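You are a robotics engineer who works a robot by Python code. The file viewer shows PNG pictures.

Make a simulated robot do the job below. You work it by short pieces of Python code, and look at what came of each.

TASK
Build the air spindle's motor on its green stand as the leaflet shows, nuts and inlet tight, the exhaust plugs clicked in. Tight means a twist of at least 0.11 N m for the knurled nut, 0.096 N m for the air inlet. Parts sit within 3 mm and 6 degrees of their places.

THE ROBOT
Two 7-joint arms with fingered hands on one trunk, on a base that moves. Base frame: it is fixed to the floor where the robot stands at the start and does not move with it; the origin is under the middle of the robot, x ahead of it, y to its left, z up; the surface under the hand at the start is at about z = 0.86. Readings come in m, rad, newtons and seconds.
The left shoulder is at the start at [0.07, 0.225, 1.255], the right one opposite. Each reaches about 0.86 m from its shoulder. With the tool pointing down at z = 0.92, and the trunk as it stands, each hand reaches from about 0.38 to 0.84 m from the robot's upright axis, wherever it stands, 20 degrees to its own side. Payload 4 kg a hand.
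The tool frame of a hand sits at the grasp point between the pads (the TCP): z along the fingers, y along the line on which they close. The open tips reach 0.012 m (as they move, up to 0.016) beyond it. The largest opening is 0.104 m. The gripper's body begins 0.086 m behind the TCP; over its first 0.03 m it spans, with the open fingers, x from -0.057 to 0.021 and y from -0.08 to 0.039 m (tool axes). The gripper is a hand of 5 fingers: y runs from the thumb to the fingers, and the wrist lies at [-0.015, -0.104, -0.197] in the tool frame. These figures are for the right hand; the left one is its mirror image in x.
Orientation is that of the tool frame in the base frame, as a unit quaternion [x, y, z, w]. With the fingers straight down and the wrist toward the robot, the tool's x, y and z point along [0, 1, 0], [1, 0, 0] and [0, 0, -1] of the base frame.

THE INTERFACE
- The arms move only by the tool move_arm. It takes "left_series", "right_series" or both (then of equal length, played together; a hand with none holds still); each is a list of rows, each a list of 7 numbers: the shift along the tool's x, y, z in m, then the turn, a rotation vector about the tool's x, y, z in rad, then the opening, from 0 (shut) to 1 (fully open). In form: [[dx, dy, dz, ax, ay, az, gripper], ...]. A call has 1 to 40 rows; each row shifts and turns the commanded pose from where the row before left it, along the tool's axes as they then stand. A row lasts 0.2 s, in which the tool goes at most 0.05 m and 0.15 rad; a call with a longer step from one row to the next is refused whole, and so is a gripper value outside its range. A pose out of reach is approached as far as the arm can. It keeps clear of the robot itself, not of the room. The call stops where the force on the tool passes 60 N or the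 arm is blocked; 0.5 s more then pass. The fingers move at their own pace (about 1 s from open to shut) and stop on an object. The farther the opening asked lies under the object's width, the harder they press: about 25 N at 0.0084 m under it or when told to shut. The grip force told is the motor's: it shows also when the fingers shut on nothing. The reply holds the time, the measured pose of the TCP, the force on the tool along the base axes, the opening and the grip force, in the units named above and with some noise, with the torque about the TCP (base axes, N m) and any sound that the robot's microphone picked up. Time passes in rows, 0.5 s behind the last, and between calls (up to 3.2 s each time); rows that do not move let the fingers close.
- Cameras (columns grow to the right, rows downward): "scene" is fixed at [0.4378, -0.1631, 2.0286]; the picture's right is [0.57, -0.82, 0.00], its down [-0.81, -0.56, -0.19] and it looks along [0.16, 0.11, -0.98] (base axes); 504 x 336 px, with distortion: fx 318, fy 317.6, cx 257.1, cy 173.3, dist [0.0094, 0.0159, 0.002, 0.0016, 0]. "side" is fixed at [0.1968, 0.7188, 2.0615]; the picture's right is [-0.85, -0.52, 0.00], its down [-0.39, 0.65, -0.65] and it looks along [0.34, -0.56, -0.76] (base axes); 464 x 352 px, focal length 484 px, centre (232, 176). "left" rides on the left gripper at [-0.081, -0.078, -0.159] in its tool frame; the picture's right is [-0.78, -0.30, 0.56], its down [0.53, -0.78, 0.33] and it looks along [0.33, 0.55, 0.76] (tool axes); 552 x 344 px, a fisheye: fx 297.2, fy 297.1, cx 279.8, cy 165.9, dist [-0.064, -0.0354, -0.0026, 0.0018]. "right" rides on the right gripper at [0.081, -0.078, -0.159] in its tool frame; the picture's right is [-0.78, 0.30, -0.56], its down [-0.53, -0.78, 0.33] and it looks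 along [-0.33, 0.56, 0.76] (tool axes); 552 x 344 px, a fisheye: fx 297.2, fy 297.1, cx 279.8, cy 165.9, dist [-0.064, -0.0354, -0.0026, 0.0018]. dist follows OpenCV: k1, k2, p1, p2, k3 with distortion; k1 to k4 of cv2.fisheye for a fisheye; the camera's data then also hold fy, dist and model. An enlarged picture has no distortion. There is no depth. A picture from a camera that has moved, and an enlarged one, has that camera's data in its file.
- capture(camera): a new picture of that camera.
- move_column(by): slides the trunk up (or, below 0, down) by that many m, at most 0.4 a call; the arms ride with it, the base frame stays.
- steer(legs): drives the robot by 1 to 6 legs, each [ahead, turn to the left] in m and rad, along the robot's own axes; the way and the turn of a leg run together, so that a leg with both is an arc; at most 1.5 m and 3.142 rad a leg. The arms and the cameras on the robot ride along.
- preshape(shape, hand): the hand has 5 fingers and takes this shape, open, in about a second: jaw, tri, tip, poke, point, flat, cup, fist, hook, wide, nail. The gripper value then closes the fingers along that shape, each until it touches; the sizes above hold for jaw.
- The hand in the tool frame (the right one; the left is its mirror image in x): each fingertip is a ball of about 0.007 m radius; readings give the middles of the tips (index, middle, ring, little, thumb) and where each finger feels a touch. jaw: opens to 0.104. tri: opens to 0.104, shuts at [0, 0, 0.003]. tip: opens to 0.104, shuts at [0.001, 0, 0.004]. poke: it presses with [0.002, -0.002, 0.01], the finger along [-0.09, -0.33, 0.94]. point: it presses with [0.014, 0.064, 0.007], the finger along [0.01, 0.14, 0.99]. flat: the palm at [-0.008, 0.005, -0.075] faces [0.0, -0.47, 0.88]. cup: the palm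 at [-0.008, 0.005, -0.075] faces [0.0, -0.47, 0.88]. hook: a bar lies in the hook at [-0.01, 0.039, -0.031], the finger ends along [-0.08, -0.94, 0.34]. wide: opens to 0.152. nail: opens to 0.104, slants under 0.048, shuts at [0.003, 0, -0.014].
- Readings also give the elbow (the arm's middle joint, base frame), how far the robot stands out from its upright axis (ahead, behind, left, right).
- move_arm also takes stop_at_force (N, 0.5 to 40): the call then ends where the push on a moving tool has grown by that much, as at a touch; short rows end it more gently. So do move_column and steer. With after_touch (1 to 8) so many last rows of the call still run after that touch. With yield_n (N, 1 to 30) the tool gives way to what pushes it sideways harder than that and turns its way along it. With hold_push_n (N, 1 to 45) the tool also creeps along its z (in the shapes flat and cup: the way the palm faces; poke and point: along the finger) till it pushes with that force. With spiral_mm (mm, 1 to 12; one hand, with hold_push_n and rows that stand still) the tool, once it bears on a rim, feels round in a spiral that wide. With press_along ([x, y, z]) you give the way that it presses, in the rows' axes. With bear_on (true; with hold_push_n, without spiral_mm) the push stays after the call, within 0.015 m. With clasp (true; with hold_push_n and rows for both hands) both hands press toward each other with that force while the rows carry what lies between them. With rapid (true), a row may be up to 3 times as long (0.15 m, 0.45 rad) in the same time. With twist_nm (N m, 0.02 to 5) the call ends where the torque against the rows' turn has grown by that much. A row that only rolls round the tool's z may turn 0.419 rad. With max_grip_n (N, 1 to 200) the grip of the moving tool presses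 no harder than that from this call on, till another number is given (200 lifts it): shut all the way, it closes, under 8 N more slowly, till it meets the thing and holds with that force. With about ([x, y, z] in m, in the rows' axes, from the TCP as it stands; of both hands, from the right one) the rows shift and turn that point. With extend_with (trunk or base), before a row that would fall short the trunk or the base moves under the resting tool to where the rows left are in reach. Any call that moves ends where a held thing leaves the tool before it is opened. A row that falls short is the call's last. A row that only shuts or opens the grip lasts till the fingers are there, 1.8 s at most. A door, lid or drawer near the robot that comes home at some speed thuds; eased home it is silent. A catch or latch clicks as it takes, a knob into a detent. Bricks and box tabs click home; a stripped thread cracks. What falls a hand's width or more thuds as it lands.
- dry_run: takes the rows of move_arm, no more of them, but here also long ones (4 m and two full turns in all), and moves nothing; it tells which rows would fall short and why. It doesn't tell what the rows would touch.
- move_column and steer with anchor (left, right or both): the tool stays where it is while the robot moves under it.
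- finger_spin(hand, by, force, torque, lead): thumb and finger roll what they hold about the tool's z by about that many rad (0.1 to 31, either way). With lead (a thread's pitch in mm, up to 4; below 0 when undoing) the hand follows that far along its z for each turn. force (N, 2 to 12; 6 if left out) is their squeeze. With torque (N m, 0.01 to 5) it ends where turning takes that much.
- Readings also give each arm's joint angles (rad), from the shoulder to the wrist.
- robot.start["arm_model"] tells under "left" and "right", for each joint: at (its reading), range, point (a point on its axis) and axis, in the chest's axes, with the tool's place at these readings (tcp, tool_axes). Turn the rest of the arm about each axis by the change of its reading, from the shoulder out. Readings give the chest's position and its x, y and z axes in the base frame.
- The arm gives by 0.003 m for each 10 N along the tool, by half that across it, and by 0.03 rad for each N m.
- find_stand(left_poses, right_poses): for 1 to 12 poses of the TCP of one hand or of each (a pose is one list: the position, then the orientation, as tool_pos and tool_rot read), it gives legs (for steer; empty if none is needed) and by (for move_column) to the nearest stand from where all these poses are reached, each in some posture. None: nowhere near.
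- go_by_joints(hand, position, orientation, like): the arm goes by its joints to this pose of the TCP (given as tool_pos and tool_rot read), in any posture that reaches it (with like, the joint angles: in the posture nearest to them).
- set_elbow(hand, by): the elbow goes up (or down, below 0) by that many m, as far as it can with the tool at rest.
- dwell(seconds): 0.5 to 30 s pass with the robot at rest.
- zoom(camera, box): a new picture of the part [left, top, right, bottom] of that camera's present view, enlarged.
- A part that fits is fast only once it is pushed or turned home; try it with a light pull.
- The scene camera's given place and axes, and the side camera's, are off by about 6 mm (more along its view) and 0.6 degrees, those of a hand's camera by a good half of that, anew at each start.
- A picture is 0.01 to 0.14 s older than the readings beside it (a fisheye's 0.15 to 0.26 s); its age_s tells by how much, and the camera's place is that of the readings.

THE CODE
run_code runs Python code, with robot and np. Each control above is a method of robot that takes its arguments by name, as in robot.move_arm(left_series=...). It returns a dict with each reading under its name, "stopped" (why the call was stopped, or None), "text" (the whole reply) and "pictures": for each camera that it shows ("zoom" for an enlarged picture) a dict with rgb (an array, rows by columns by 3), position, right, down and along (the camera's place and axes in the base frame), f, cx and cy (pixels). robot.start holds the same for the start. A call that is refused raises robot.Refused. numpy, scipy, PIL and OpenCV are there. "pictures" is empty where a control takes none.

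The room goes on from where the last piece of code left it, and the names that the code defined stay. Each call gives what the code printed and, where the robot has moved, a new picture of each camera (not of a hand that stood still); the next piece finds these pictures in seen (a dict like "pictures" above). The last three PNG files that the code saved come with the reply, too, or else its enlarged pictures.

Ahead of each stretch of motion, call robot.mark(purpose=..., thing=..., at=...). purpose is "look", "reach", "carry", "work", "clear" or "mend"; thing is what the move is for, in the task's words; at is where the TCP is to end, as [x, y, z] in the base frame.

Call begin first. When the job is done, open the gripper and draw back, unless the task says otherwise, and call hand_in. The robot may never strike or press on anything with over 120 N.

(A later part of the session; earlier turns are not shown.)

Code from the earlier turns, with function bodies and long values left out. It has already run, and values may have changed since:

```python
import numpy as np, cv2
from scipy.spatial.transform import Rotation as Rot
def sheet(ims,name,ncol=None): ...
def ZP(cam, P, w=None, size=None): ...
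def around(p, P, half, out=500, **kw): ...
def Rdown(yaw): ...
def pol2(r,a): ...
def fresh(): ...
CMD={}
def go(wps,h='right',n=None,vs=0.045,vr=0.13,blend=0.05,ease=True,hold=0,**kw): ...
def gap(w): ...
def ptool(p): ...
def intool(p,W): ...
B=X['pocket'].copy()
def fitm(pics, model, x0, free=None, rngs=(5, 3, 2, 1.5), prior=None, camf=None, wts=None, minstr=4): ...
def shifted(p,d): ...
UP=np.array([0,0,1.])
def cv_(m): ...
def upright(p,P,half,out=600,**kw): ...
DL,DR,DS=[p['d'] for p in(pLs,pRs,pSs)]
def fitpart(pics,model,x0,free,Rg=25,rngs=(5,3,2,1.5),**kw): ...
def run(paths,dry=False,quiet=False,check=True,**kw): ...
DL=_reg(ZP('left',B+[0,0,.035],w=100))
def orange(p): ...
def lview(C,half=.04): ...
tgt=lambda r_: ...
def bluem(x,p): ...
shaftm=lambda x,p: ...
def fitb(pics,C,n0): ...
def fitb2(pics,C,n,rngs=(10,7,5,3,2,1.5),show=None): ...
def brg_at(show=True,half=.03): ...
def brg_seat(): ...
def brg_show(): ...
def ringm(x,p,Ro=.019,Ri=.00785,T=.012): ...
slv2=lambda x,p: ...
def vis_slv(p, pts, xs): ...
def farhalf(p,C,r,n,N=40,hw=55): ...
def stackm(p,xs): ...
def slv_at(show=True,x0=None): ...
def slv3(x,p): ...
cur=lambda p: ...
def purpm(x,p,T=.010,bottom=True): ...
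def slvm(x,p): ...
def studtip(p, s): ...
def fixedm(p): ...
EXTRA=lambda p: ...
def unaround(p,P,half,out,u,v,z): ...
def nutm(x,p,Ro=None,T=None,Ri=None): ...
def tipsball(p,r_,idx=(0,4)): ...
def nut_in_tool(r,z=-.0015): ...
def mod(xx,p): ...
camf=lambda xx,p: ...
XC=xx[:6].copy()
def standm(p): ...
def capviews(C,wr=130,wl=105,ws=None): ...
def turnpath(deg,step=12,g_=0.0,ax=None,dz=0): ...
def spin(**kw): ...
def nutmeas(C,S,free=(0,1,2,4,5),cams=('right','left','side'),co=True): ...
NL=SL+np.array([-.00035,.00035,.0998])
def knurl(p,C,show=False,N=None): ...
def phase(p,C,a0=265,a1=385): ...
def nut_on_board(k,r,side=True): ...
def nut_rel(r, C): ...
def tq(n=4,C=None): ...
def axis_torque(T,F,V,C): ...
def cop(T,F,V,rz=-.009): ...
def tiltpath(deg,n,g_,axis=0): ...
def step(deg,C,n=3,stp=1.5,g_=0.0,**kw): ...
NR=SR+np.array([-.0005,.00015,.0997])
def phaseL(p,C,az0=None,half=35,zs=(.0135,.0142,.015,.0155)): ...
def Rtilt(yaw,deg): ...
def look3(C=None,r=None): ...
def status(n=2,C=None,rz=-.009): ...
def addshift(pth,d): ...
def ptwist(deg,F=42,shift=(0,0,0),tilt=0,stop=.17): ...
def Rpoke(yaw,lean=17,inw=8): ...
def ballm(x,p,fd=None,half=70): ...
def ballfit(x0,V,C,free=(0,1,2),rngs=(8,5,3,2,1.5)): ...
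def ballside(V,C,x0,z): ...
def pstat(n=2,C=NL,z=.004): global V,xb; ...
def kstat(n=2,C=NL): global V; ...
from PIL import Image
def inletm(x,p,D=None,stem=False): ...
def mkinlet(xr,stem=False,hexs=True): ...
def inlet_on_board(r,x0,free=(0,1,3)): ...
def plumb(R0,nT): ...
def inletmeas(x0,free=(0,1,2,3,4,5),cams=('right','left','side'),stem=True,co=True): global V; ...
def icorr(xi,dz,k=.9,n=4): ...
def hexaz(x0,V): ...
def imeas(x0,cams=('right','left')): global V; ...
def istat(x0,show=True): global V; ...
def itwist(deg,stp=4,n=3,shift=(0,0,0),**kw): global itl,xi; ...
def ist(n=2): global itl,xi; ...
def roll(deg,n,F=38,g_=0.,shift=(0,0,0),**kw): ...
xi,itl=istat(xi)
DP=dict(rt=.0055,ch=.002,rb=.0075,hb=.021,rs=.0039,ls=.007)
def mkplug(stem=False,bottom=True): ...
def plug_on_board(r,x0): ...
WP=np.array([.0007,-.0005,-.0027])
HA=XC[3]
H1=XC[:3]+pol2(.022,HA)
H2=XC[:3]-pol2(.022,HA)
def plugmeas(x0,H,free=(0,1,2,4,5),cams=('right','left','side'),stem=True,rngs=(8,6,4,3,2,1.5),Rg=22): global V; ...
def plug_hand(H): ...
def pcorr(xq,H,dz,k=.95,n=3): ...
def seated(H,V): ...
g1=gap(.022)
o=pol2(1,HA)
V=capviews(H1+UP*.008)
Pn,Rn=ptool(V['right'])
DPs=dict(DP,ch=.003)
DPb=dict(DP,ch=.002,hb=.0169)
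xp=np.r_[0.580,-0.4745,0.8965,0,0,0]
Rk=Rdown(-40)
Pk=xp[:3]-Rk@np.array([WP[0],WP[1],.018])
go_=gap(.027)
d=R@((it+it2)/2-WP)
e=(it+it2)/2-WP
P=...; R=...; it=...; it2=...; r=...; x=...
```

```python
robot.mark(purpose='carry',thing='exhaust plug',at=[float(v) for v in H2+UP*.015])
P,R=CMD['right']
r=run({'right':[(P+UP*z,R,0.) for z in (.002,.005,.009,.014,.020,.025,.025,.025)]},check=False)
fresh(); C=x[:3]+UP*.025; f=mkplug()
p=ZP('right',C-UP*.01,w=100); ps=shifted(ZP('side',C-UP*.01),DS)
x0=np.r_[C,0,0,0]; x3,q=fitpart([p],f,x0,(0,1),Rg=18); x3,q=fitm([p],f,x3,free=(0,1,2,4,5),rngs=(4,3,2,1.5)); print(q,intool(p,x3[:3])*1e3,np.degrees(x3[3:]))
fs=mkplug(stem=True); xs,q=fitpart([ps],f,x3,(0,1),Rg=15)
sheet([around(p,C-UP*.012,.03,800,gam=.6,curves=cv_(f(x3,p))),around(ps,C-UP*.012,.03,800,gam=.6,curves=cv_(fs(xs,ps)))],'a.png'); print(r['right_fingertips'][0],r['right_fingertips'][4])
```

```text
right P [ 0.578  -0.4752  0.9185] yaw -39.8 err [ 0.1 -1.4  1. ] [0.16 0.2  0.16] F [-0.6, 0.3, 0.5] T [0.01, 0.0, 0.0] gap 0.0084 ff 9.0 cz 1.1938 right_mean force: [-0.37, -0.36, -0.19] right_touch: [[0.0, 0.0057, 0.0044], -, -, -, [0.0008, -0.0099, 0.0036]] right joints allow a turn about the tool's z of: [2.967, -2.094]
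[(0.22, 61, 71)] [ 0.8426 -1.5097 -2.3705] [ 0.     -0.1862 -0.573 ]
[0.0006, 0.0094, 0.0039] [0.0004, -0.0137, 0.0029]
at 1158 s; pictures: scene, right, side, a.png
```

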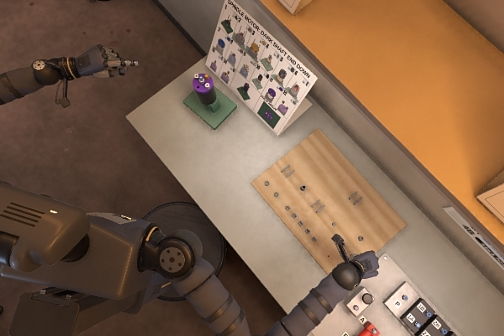

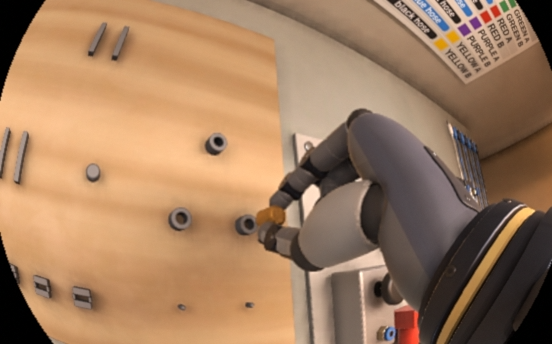

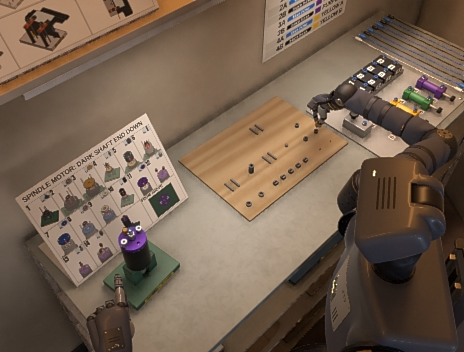

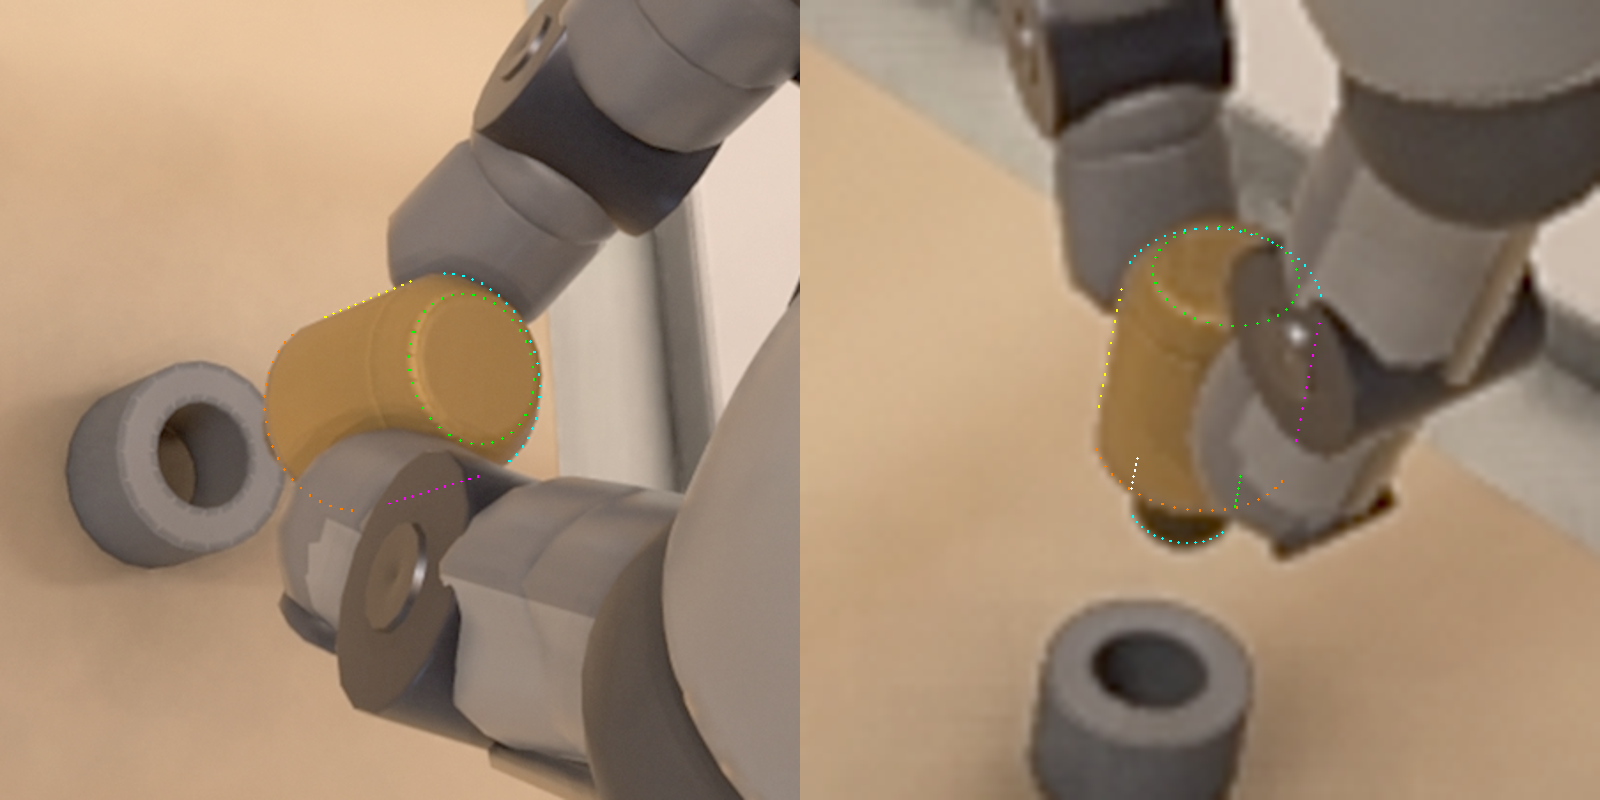

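```python
Pt_,Rt_=ptool(p); nI=np.array([x3[4],x3[5],1.]); nI/=np.linalg.norm(nI); nT=Rt_.T@nI; topT=intool(p,x3[:3]); DP.update(DPs); LP=DP['hb']+DP['ls']; endT=topT-nT*LP
Rs=plumb(Rdown(77),nT); Ps=H2+pol2(.0015,HA)+UP*.007-Rs@endT
CMD['right']=(Pt_,CMD['right'][1])
r=go([(Pt_+np.array([.01,.03,.05]),Rdown(-36),0.),(np.array([.69,-.06,1.085]),Rdown(15),0.),(np.array([.715,.215,1.118]),Rs,0.),(Ps+UP*.034-pol2(.004,HA),Rs,0.),(Ps,Rs,0.)],vs=.04,blend=.025,hold=3)
xh=plug_hand(H2); print('by hand',(xh[:3]-H2)*1e3); xq=plugmeas(xh,H2,Rg=14)
Cv=H2+UP*.035; pl=shifted(ZP('left',Cv,w=130),DL); sheet([upright(pl,Cv,.05,900,gam=.6)],'b.png')
```

```text
right P [0.7289 0.2859 1.079 ] yaw 77.0 err [-0.6 -1.5  1.2] [-0.08  0.3   0.03] F [-0.2, -0.6, 0.9] T [-0.01, 0.02, 0.0] gap 0.0084 ff 9.2 cz 1.1925 right_mean force: [0.33, 0.08, 0.1] right_touch: [[0.0007, 0.0065, 0.0039], -, -, -, [0.0016, -0.0084, 0.0031]] right joints allow a turn about the tool's z of: [3.142, -1.571]
right reg [-1.3  0.4 -1.2] [(0.23, 112, 129)]; left reg [-2.9  0.6  1.3] [(0.2, 145, 161)]; 
by hand [-0.531  -0.9878 31.3679]
right reg [-1.3  0.4 -1.2] [(0.21, 111, 129)]; left reg [-2.9  0.6  1.3] [(0.2, 143, 161)]; 
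[(0.38, 54, 72), (0.18, 71, 71), (0.65, 27, 47)] top [-0.02 -0.62 32.07] stem end [-0.19 -0.79  7.37] tilt [0.4 0.4] in tool [ 0.4 -1.  -3. ]
at 1163 s; pictures: scene, right, side, a.png, b.png
```

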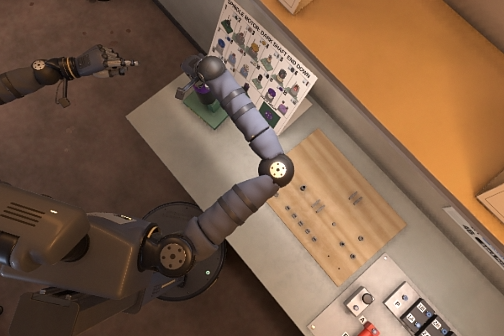

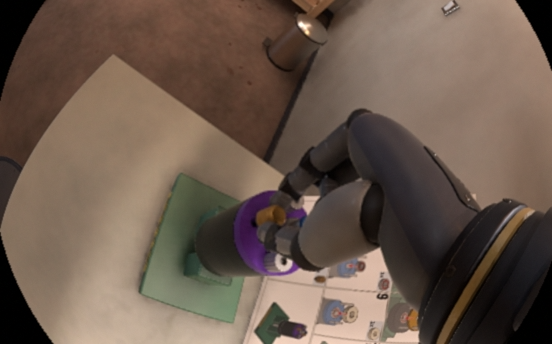

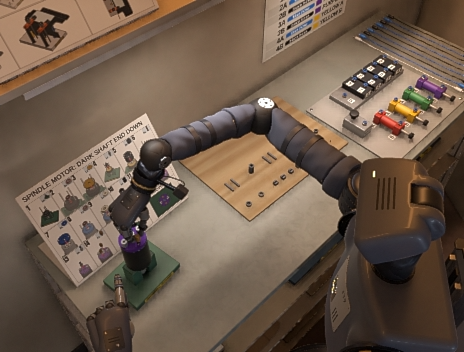

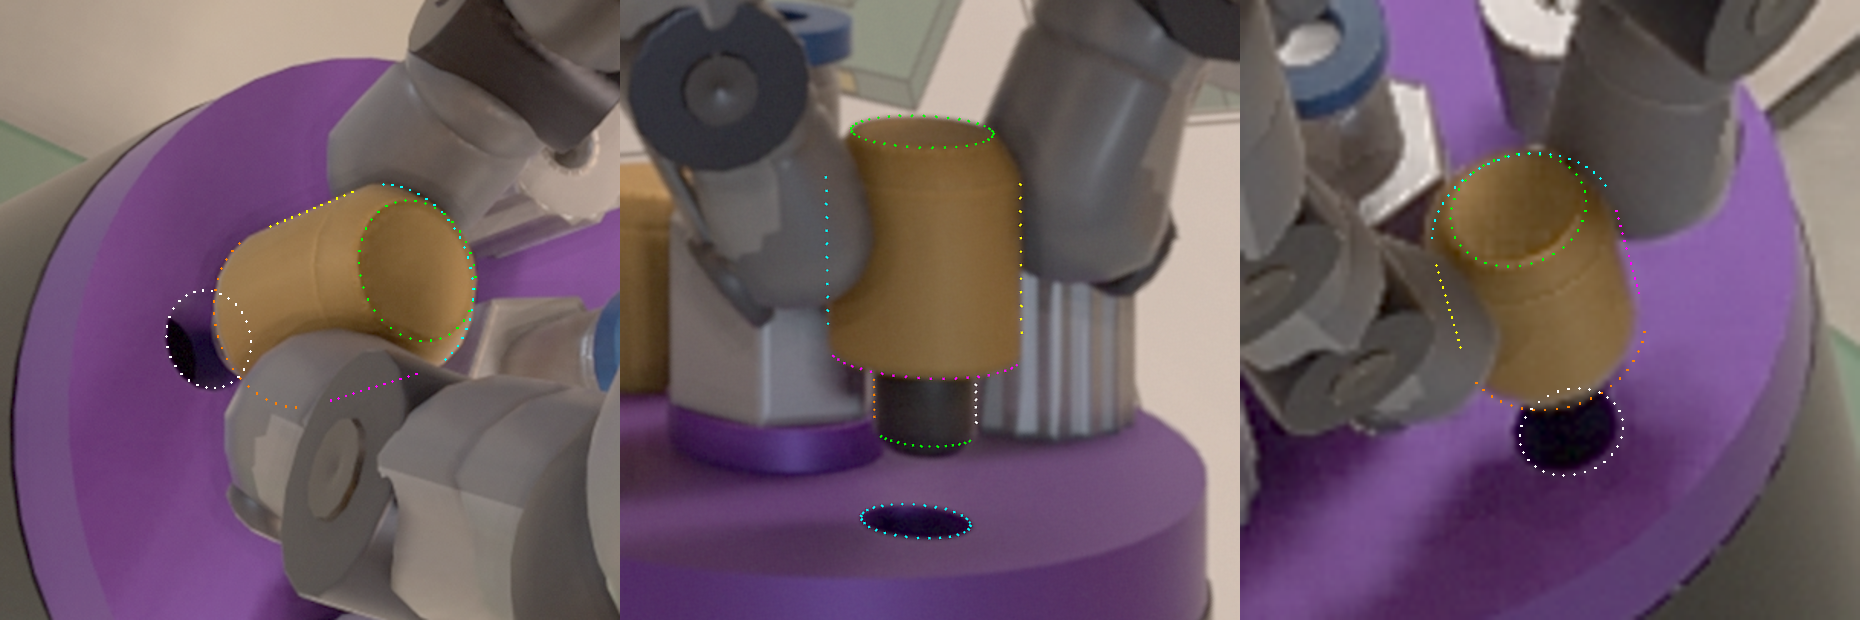

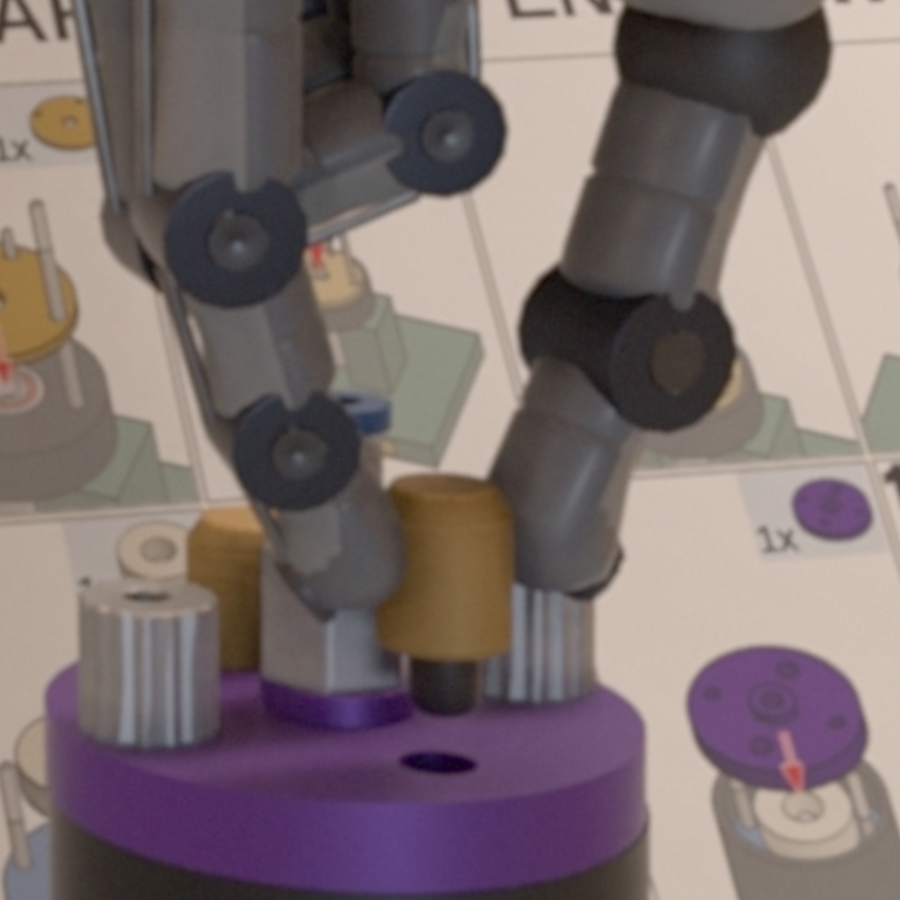

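```python
xq=pcorr(xq,H2,.005,k=.8)
```

```text
right P [0.7305 0.2858 1.0735] yaw 77.0 err [ 0.8 -2.3  0.7] [-0.08  0.3   0.03] F [0.0, -0.6, 0.5] T [-0.02, 0.05, -0.04] gap 0.0084 ff 9.6 cz 1.1925 right_mean force: [0.21, -0.08, -0.13] right_touch: [[-0.0002, 0.006, 0.0044], -, -, -, [0.0013, -0.0076, 0.0031]] right joints allow a turn about the tool's z of: [3.142, -1.571]
right reg [-0.9  0.6 -0.1] [(0.17, 110, 131)]; left reg [-2.4  0.2  1.1] [(0.21, 137, 163)]; 
[(0.36, 55, 70), (0.22, 68, 72), (0.8, 18, 53)] top [ 0.66 -0.67 27.97] stem end [ 0.64 -0.66  3.27] tilt [ 0. -0.] in tool [ 0.5 -1.1 -3.1]
at 1165 s; pictures: scene, right, side, a.png
```

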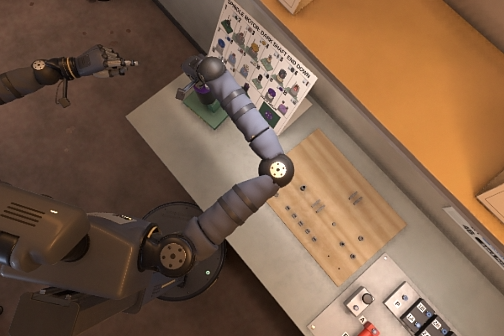

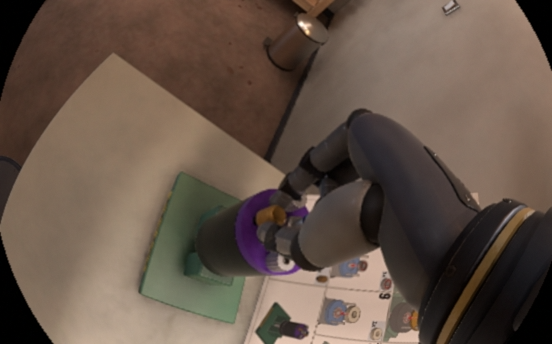

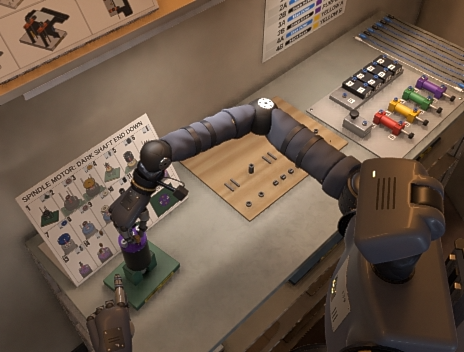

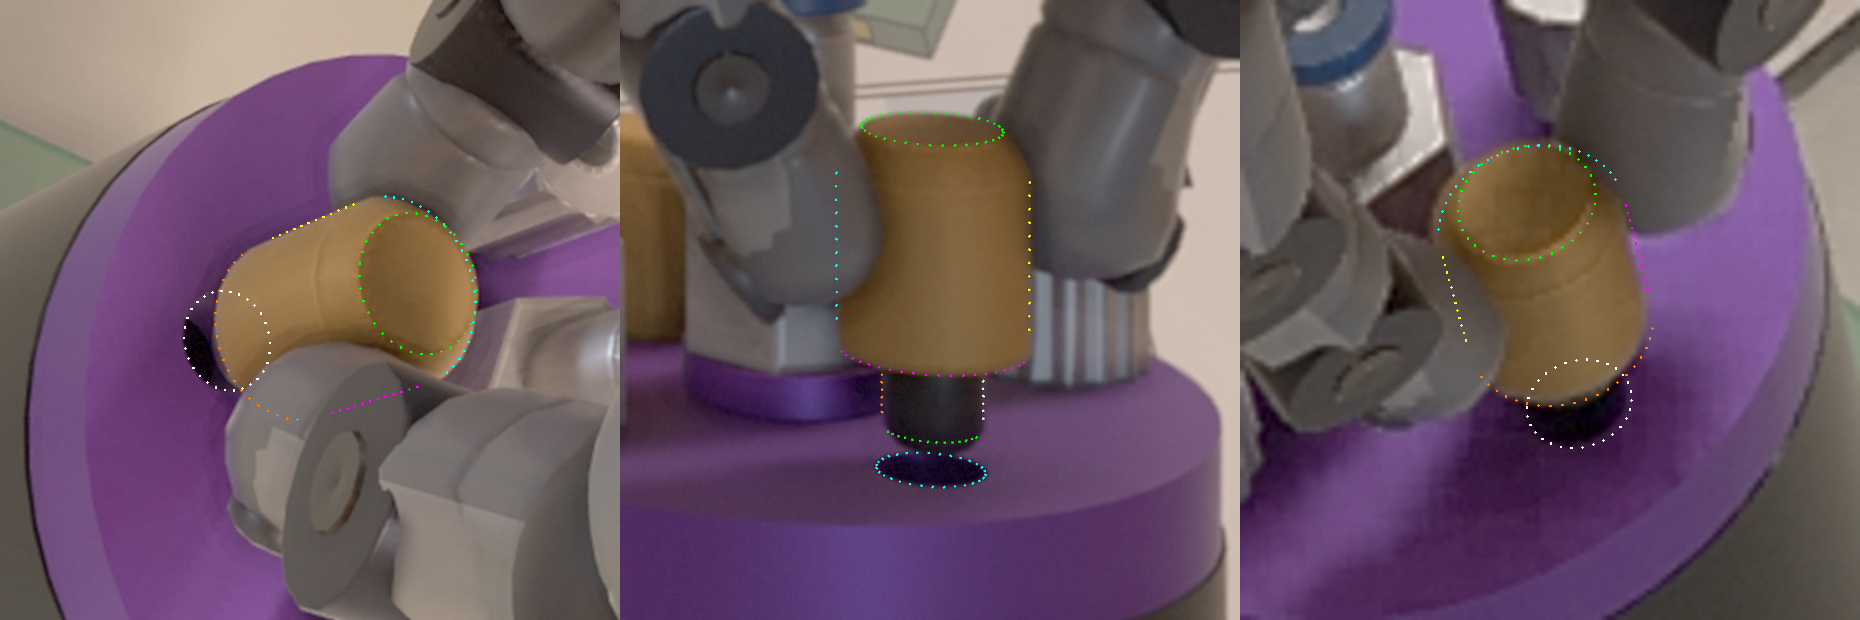

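```python
P,R=CMD['right']; d=np.array([-.0007,.0007,0])
pth=[(P+d*.6-UP*.0004,R,0.),(P+d-UP*.0008,R,0.)]+[(P+d-UP*.0008*(i+2),R,0.) for i in range(15)]
r=run({'right':pth},stop_at_force=3,check=False)
x0=xq.copy(); x0[:3]+=CMD['right'][0]-P+UP*.0015; xq=plugmeas(x0,H2,stem=False,Rg=16)
```

```text
right P [0.7289 0.2878 1.065 ] yaw 77.0 err [0. 0. 0.] [-0.08  0.3   0.03] F [0.4, -0.4, 0.4] T [0.01, 0.01, -0.01] gap 0.0083 ff 9.0 cz 1.1925 right_touch: [[-0.0001, 0.0058, 0.0039], -, -, -, [0.0008, -0.0085, 0.0023]] right joints allow a turn about the tool's z of: [3.316, -1.571] heard: snap stopped in row 15 (right hand): the force on the tool changed by as much as was asked; the commanded pose now lies on the row's line, as far along as the tool got
right reg [-1.7  0.1  0.4] [(0.12, 110, 124)]; left reg [-2.1 -0.   0.9] [(0.23, 109, 121)]; 
[(0.24, 61, 73), (0.54, 9, 15), (0.57, 26, 41)] top [-1.18 -0.71 19.96] stem end [-0.93 -0.53 -4.74] tilt [-0.6 -0.4] in tool [ 1.5 -2.4 -4.9]
at 1168 s; pictures: scene, right, side, a.png
```

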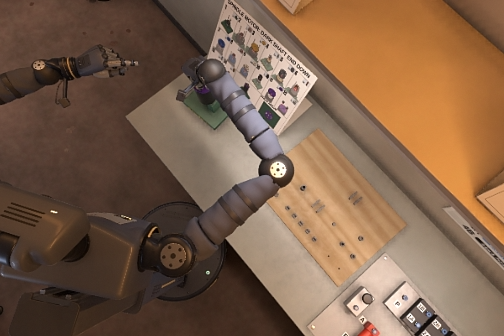

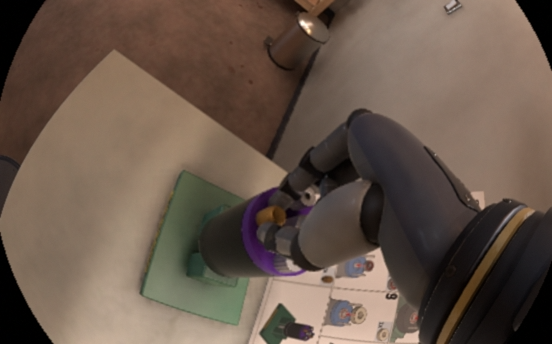

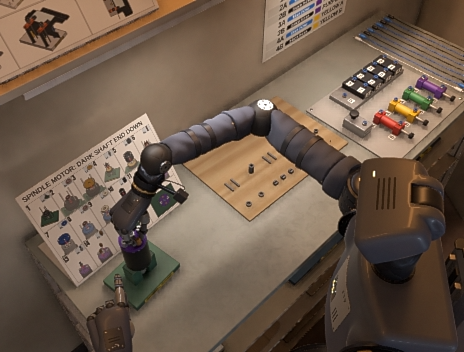

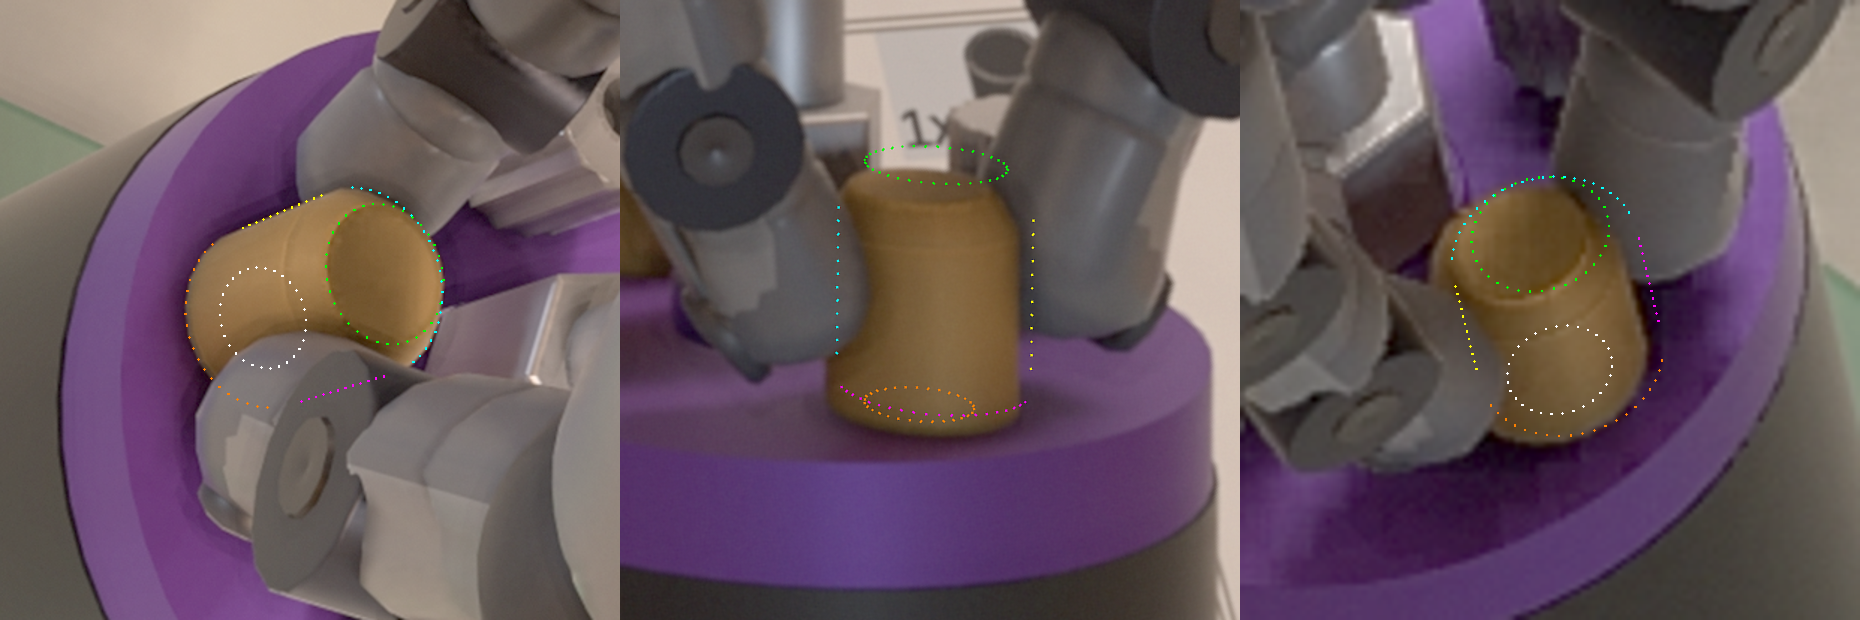

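```python
robot.mark(purpose='work',thing='exhaust plug',at=[float(v) for v in CMD['right'][0]+UP*.002])
P,R=CMD['right']
r=run({'right':[(P+UP*.0006*(i+1),R,0.) for i in range(7)]},stop_at_force=2.5,check=False)
T1,F1=tq(2)
V=capviews(H2+UP*.008); seated(H2,V)
```

```text
right P [0.7291 0.2879 1.0655] yaw 77.0 err [0. 0. 0.] [-0.08  0.3   0.03] F [-1.1, -0.3, -0.5] T [0.01, -0.01, 0.02] gap 0.0061 ff 9.2 cz 1.1925 right_touch: [[0.0004, 0.006, 0.0052], -, -, -, [0.0008, -0.0095, 0.0027]] right joints allow a turn about the tool's z of: [3.142, -1.571] stopped in row 5 (right hand): the force on the tool changed by as much as was asked; the commanded pose now lies on the row's line, as far along as the tool got
Tz [-0.01  0.01] mean [0.025 0.    0.   ] F [-1.   0.1 -0.5] tips [0.0012, 0.0099, 0.0049] [0.0012, -0.0144, 0.0029] ff 8.6 [[0.0003, 0.0061, 0.0053], None, None, None, [0.0007, -0.0092, 0.0028]]
right reg [-1.6  0.1  0.4] [(0.16, 104, 119)]; left reg [-2.4  0.1  1.1] [(0.24, 113, 123)]; 
[(0.32, 64, 73), (0.32, 58, 60), (0.87, 15, 49)] top [-0.08 -0.03 18.23] in tool [ 0.8 -1.6 -2.8]
at 1171 s; pictures: scene, side, a.png
```

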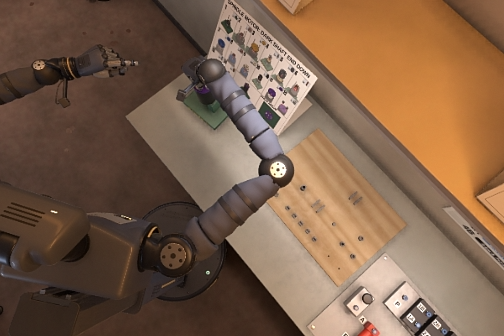

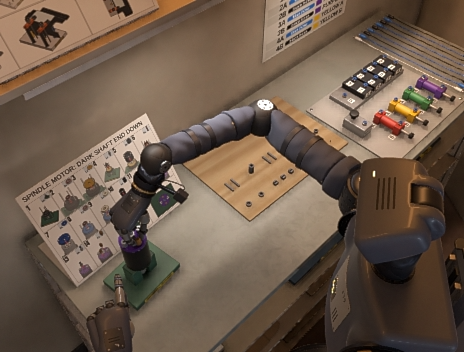

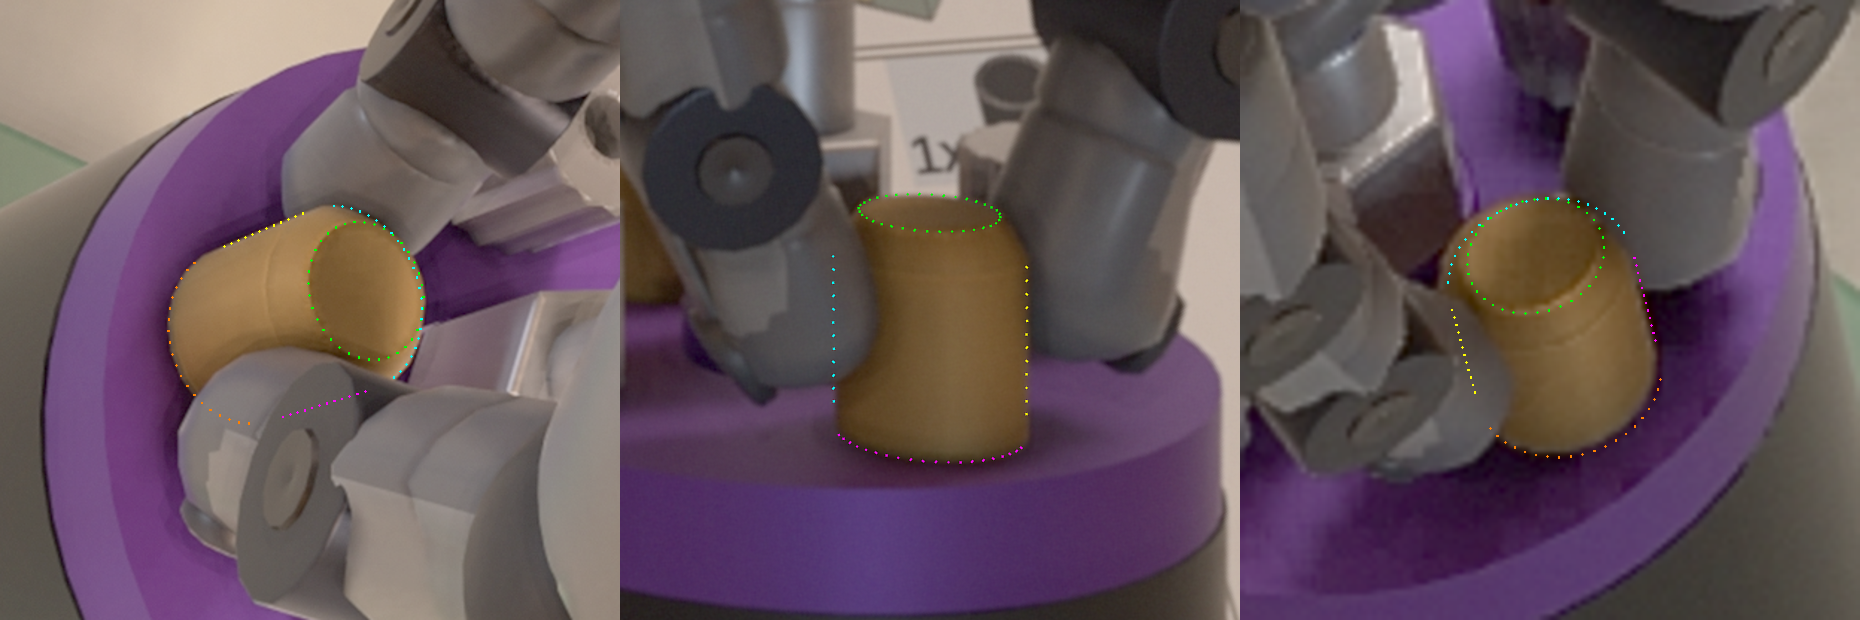

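```python
Pe=np.array([.60,.06,1.15])
robot.mark(purpose='clear',thing='exhaust plug',at=[float(v) for v in Pe])
P,R=CMD['right']; g1=gap(.022); o=-pol2(1,HA)
pth=[(P,R,g1),(P,R,g1),(P+UP*.002,R,g1),(P+UP*.008+o*.0005,R,g1),(P+UP*.018+o*.0015,R,g1),(P+UP*.032+o*.004,R,g1),(P+UP*.046+o*.010,R,g1)]
P1=pth[-1][0]
for s in (.05,.15,.29,.45,.61,.76,.88,.96,1.0):
    Q=P1+(Pe-P1)*s; Q[2]=P1[2]+(Pe[2]-P1[2])*min(1,np.sqrt(s)*1.15)
    pth.append((Q,Rot.from_euler('z',-42*s,degrees=True).as_matrix()@R,g1+(1-g1)*min(1,max(0,(s-.15)/.7))))
r=run({'right':pth},max_grip_n=200)
fresh(); Cv=B+UP*.05
pl=shifted(ZP('left',Cv,w=200),DL); ps=shifted(ZP('side',Cv,w=110),DS); pc=ZP('scene',B+UP*.09)
sheet([upright(pl,Cv-UP*.02,.12,620,gam=.6),around(ps,Cv-UP*.02,.12,620,gam=.6),around(pc,B+UP*.09,.06,620,gam=.6)],'a.png')
pl2=shifted(ZP('left',B+UP*.095,w=105),DL); m=purpm(XC,pl2)
dd,q=fitm([pl2],lambda dd,p_:m,np.zeros(3),rngs=(10,7,5,3,2,1.5),camf=lambda dd,p_:shifted(p_,dd),prior=lambda dd:dd/.002*.5); pl2=shifted(pl2,dd)
f=mkplug(); cur=f(np.r_[H1+UP*.0181,0,0,0],pl2)+f(np.r_[H2+UP*.0181,0,0,0],pl2)+mkinlet(xi)(xi,pl2)+nutm(np.r_[NL,0,0,0],pl2)+nutm(np.r_[NR,0,0,0],pl2)
sheet([upright(pl2,B+UP*.095,.042,1000,gam=.6,curves=cv_(cur))],'b.png'); print(dd*1e3,q,phaseL(pl2,NL),phaseL(pl2,NR))
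```

```text
right P [0.6002 0.0592 1.1487] yaw 35.1 err [ 0.2 -0.8 -1.3] [0.11 0.32 0.07] F [-1.1, 0.9, 0.1] T [-0.01, 0.01, 0.02] gap 0.0982 ff 0.0 cz 1.1908 right joints allow a turn about the tool's z of: [2.443, -3.665]
[-1.9637 -0.5805  1.2228] [(0.19, 119, 132)] (14.5, 183) (19.2, 268)
at 1175 s; pictures: scene, right, side, a.png, b.png
```

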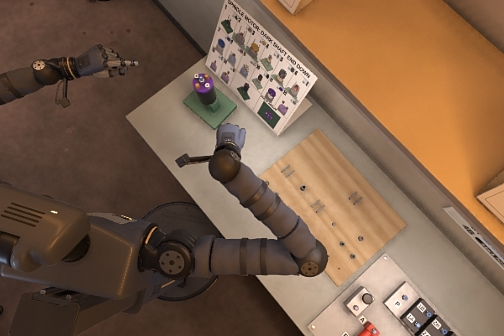

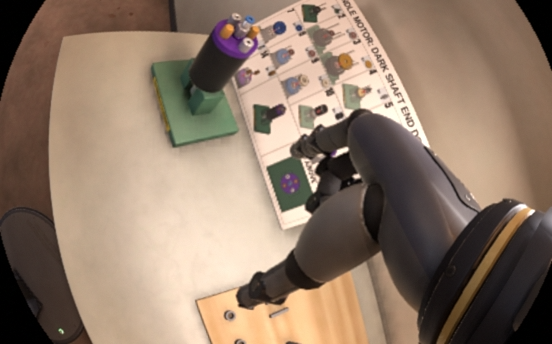

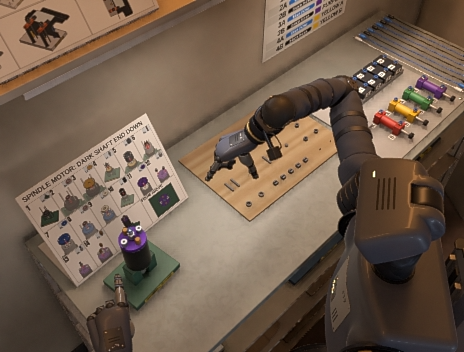

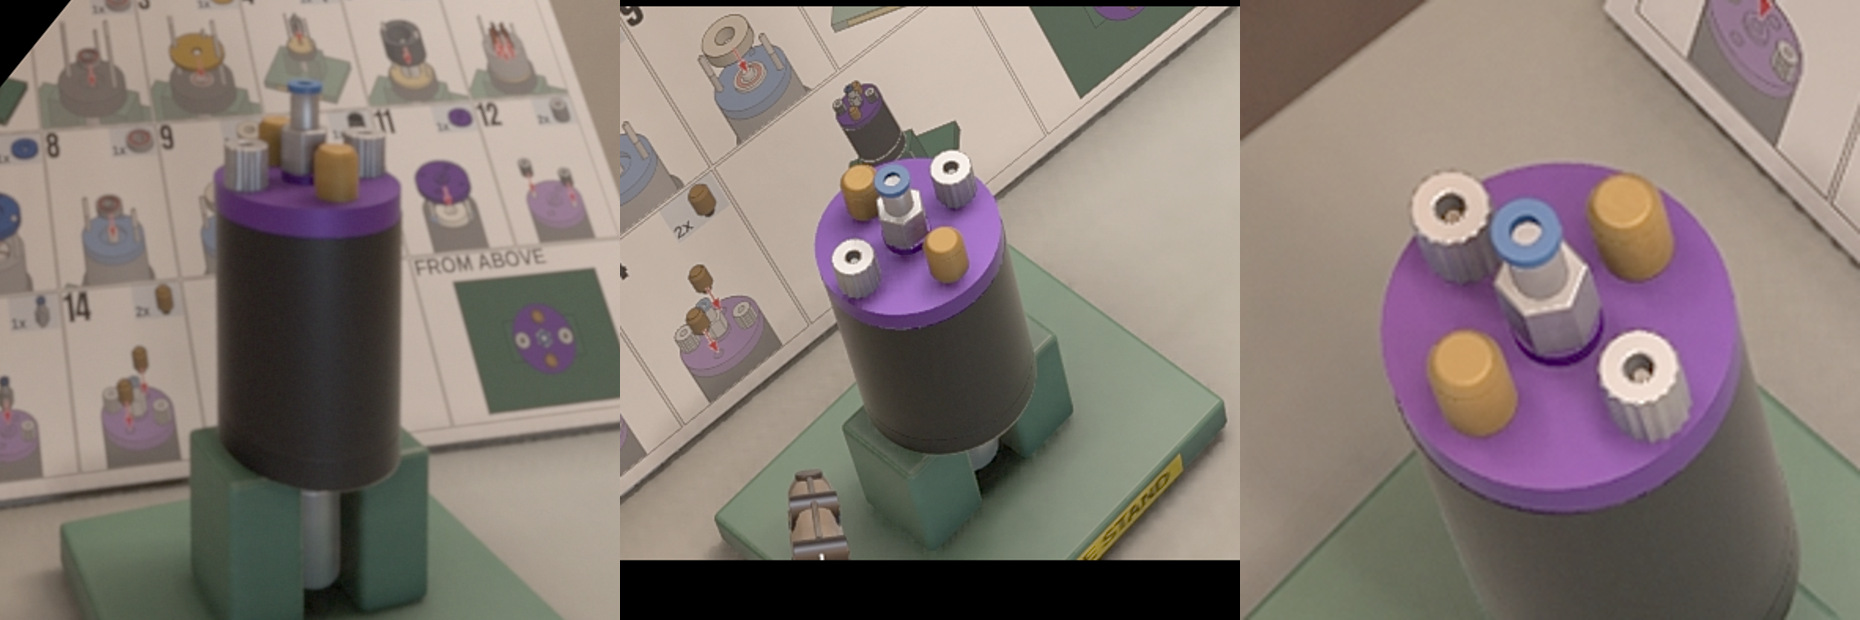

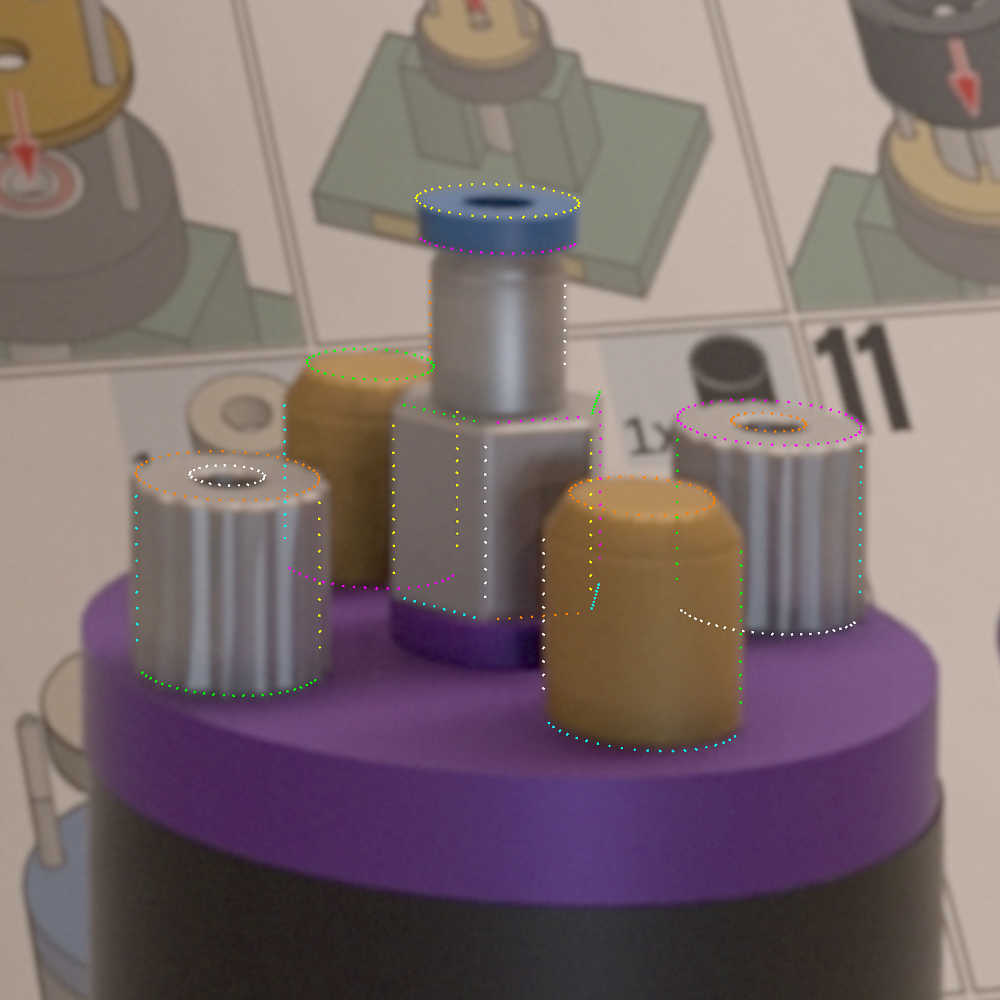

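```python
fresh()
pl=shifted(ZP('left',NL,w=70),DL+dd)
xn,q=fitm([pl],nutm,np.r_[NL,0,0,0],free=(0,1),rngs=(4,3,2,1.5),prior=lambda x:(x[:2]-NL[:2])/.001*.5)
print('L',phaseL(pl,NL),phaseL(pl,xn[:3]),(xn[:3]-NL)*1e3)
a=upright(pl,NL,.022,620,gam=.6)
pr_=shifted(ZP('left',NR,w=70),DL+dd); print('R',phaseL(pr_,NR))
sheet([a,upright(pr_,NR,.022,620,gam=.6)],'a.png')
z=robot.zoom(camera='scene',box=[240,115,420,295])['pictures']['zoom']
Image.fromarray(np.asarray(z['rgb'])).resize((1100,int(1100*z['rgb'].shape[0]/z['rgb'].shape[1])),Image.LANCZOS).save('b.png')
z=robot.zoom(camera='side',box=[170,85,360,230])['pictures']['zoom']
Image.fromarray(np.asarray(z['rgb'])).resize((1100,int(1100*z['rgb'].shape[0]/z['rgb'].shape[1])),Image.LANCZOS).save('c.png')
```

```text
L (13.8, 243) (13.2, 174) [-1.5103  0.9505  0.    ]
R (18.2, 301)
at 1175 s; pictures: a.png, b.png, c.png
```

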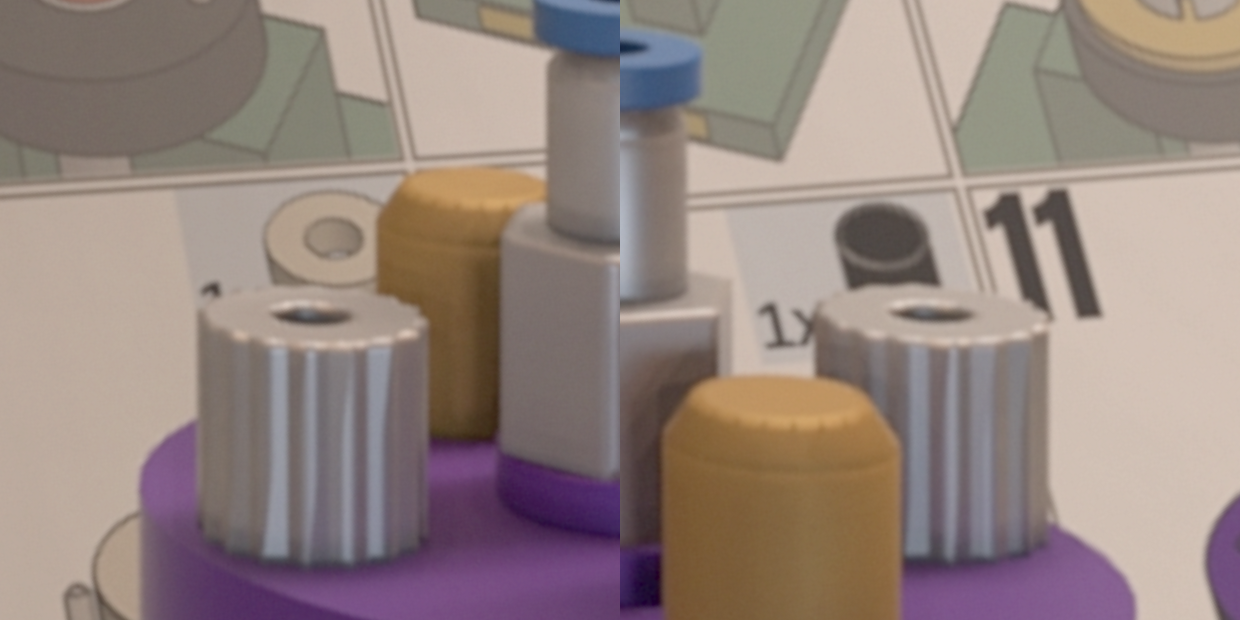

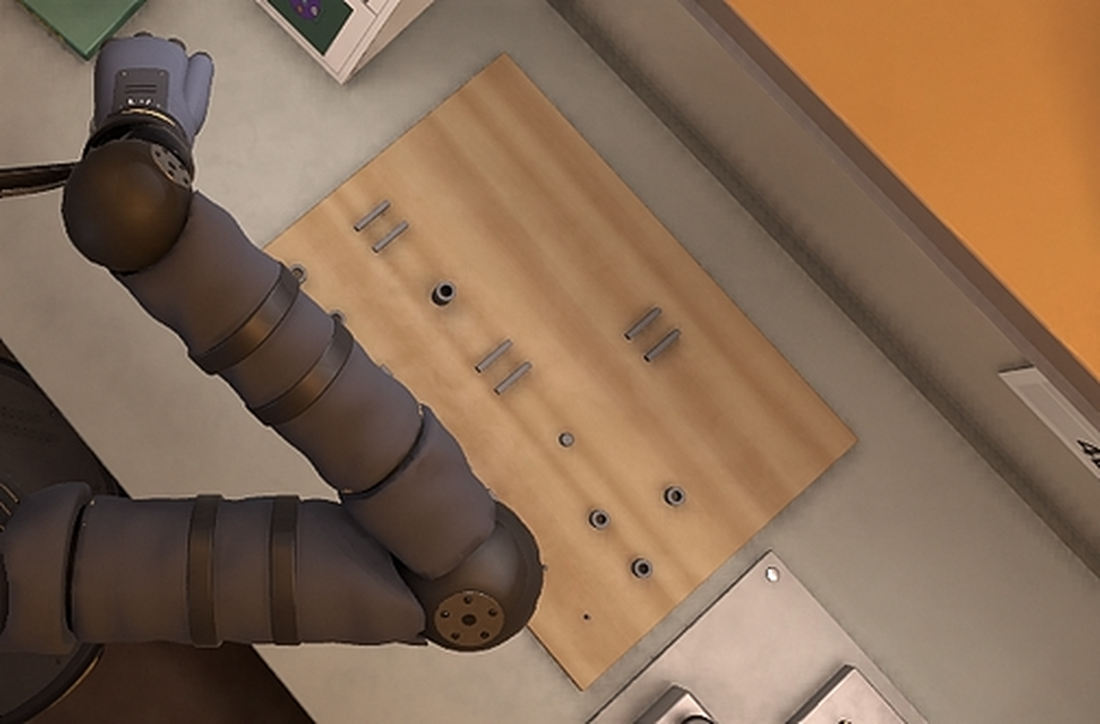

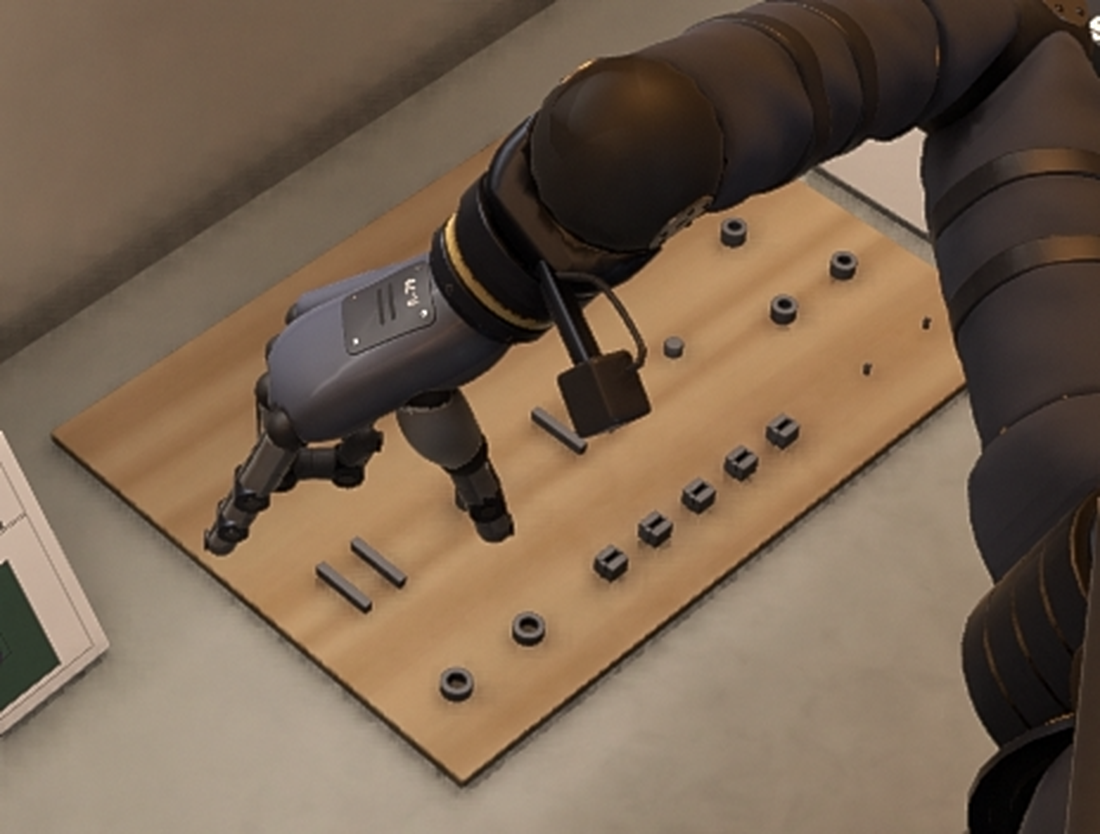

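Request:
hand_in()

```text
Handed in.
```

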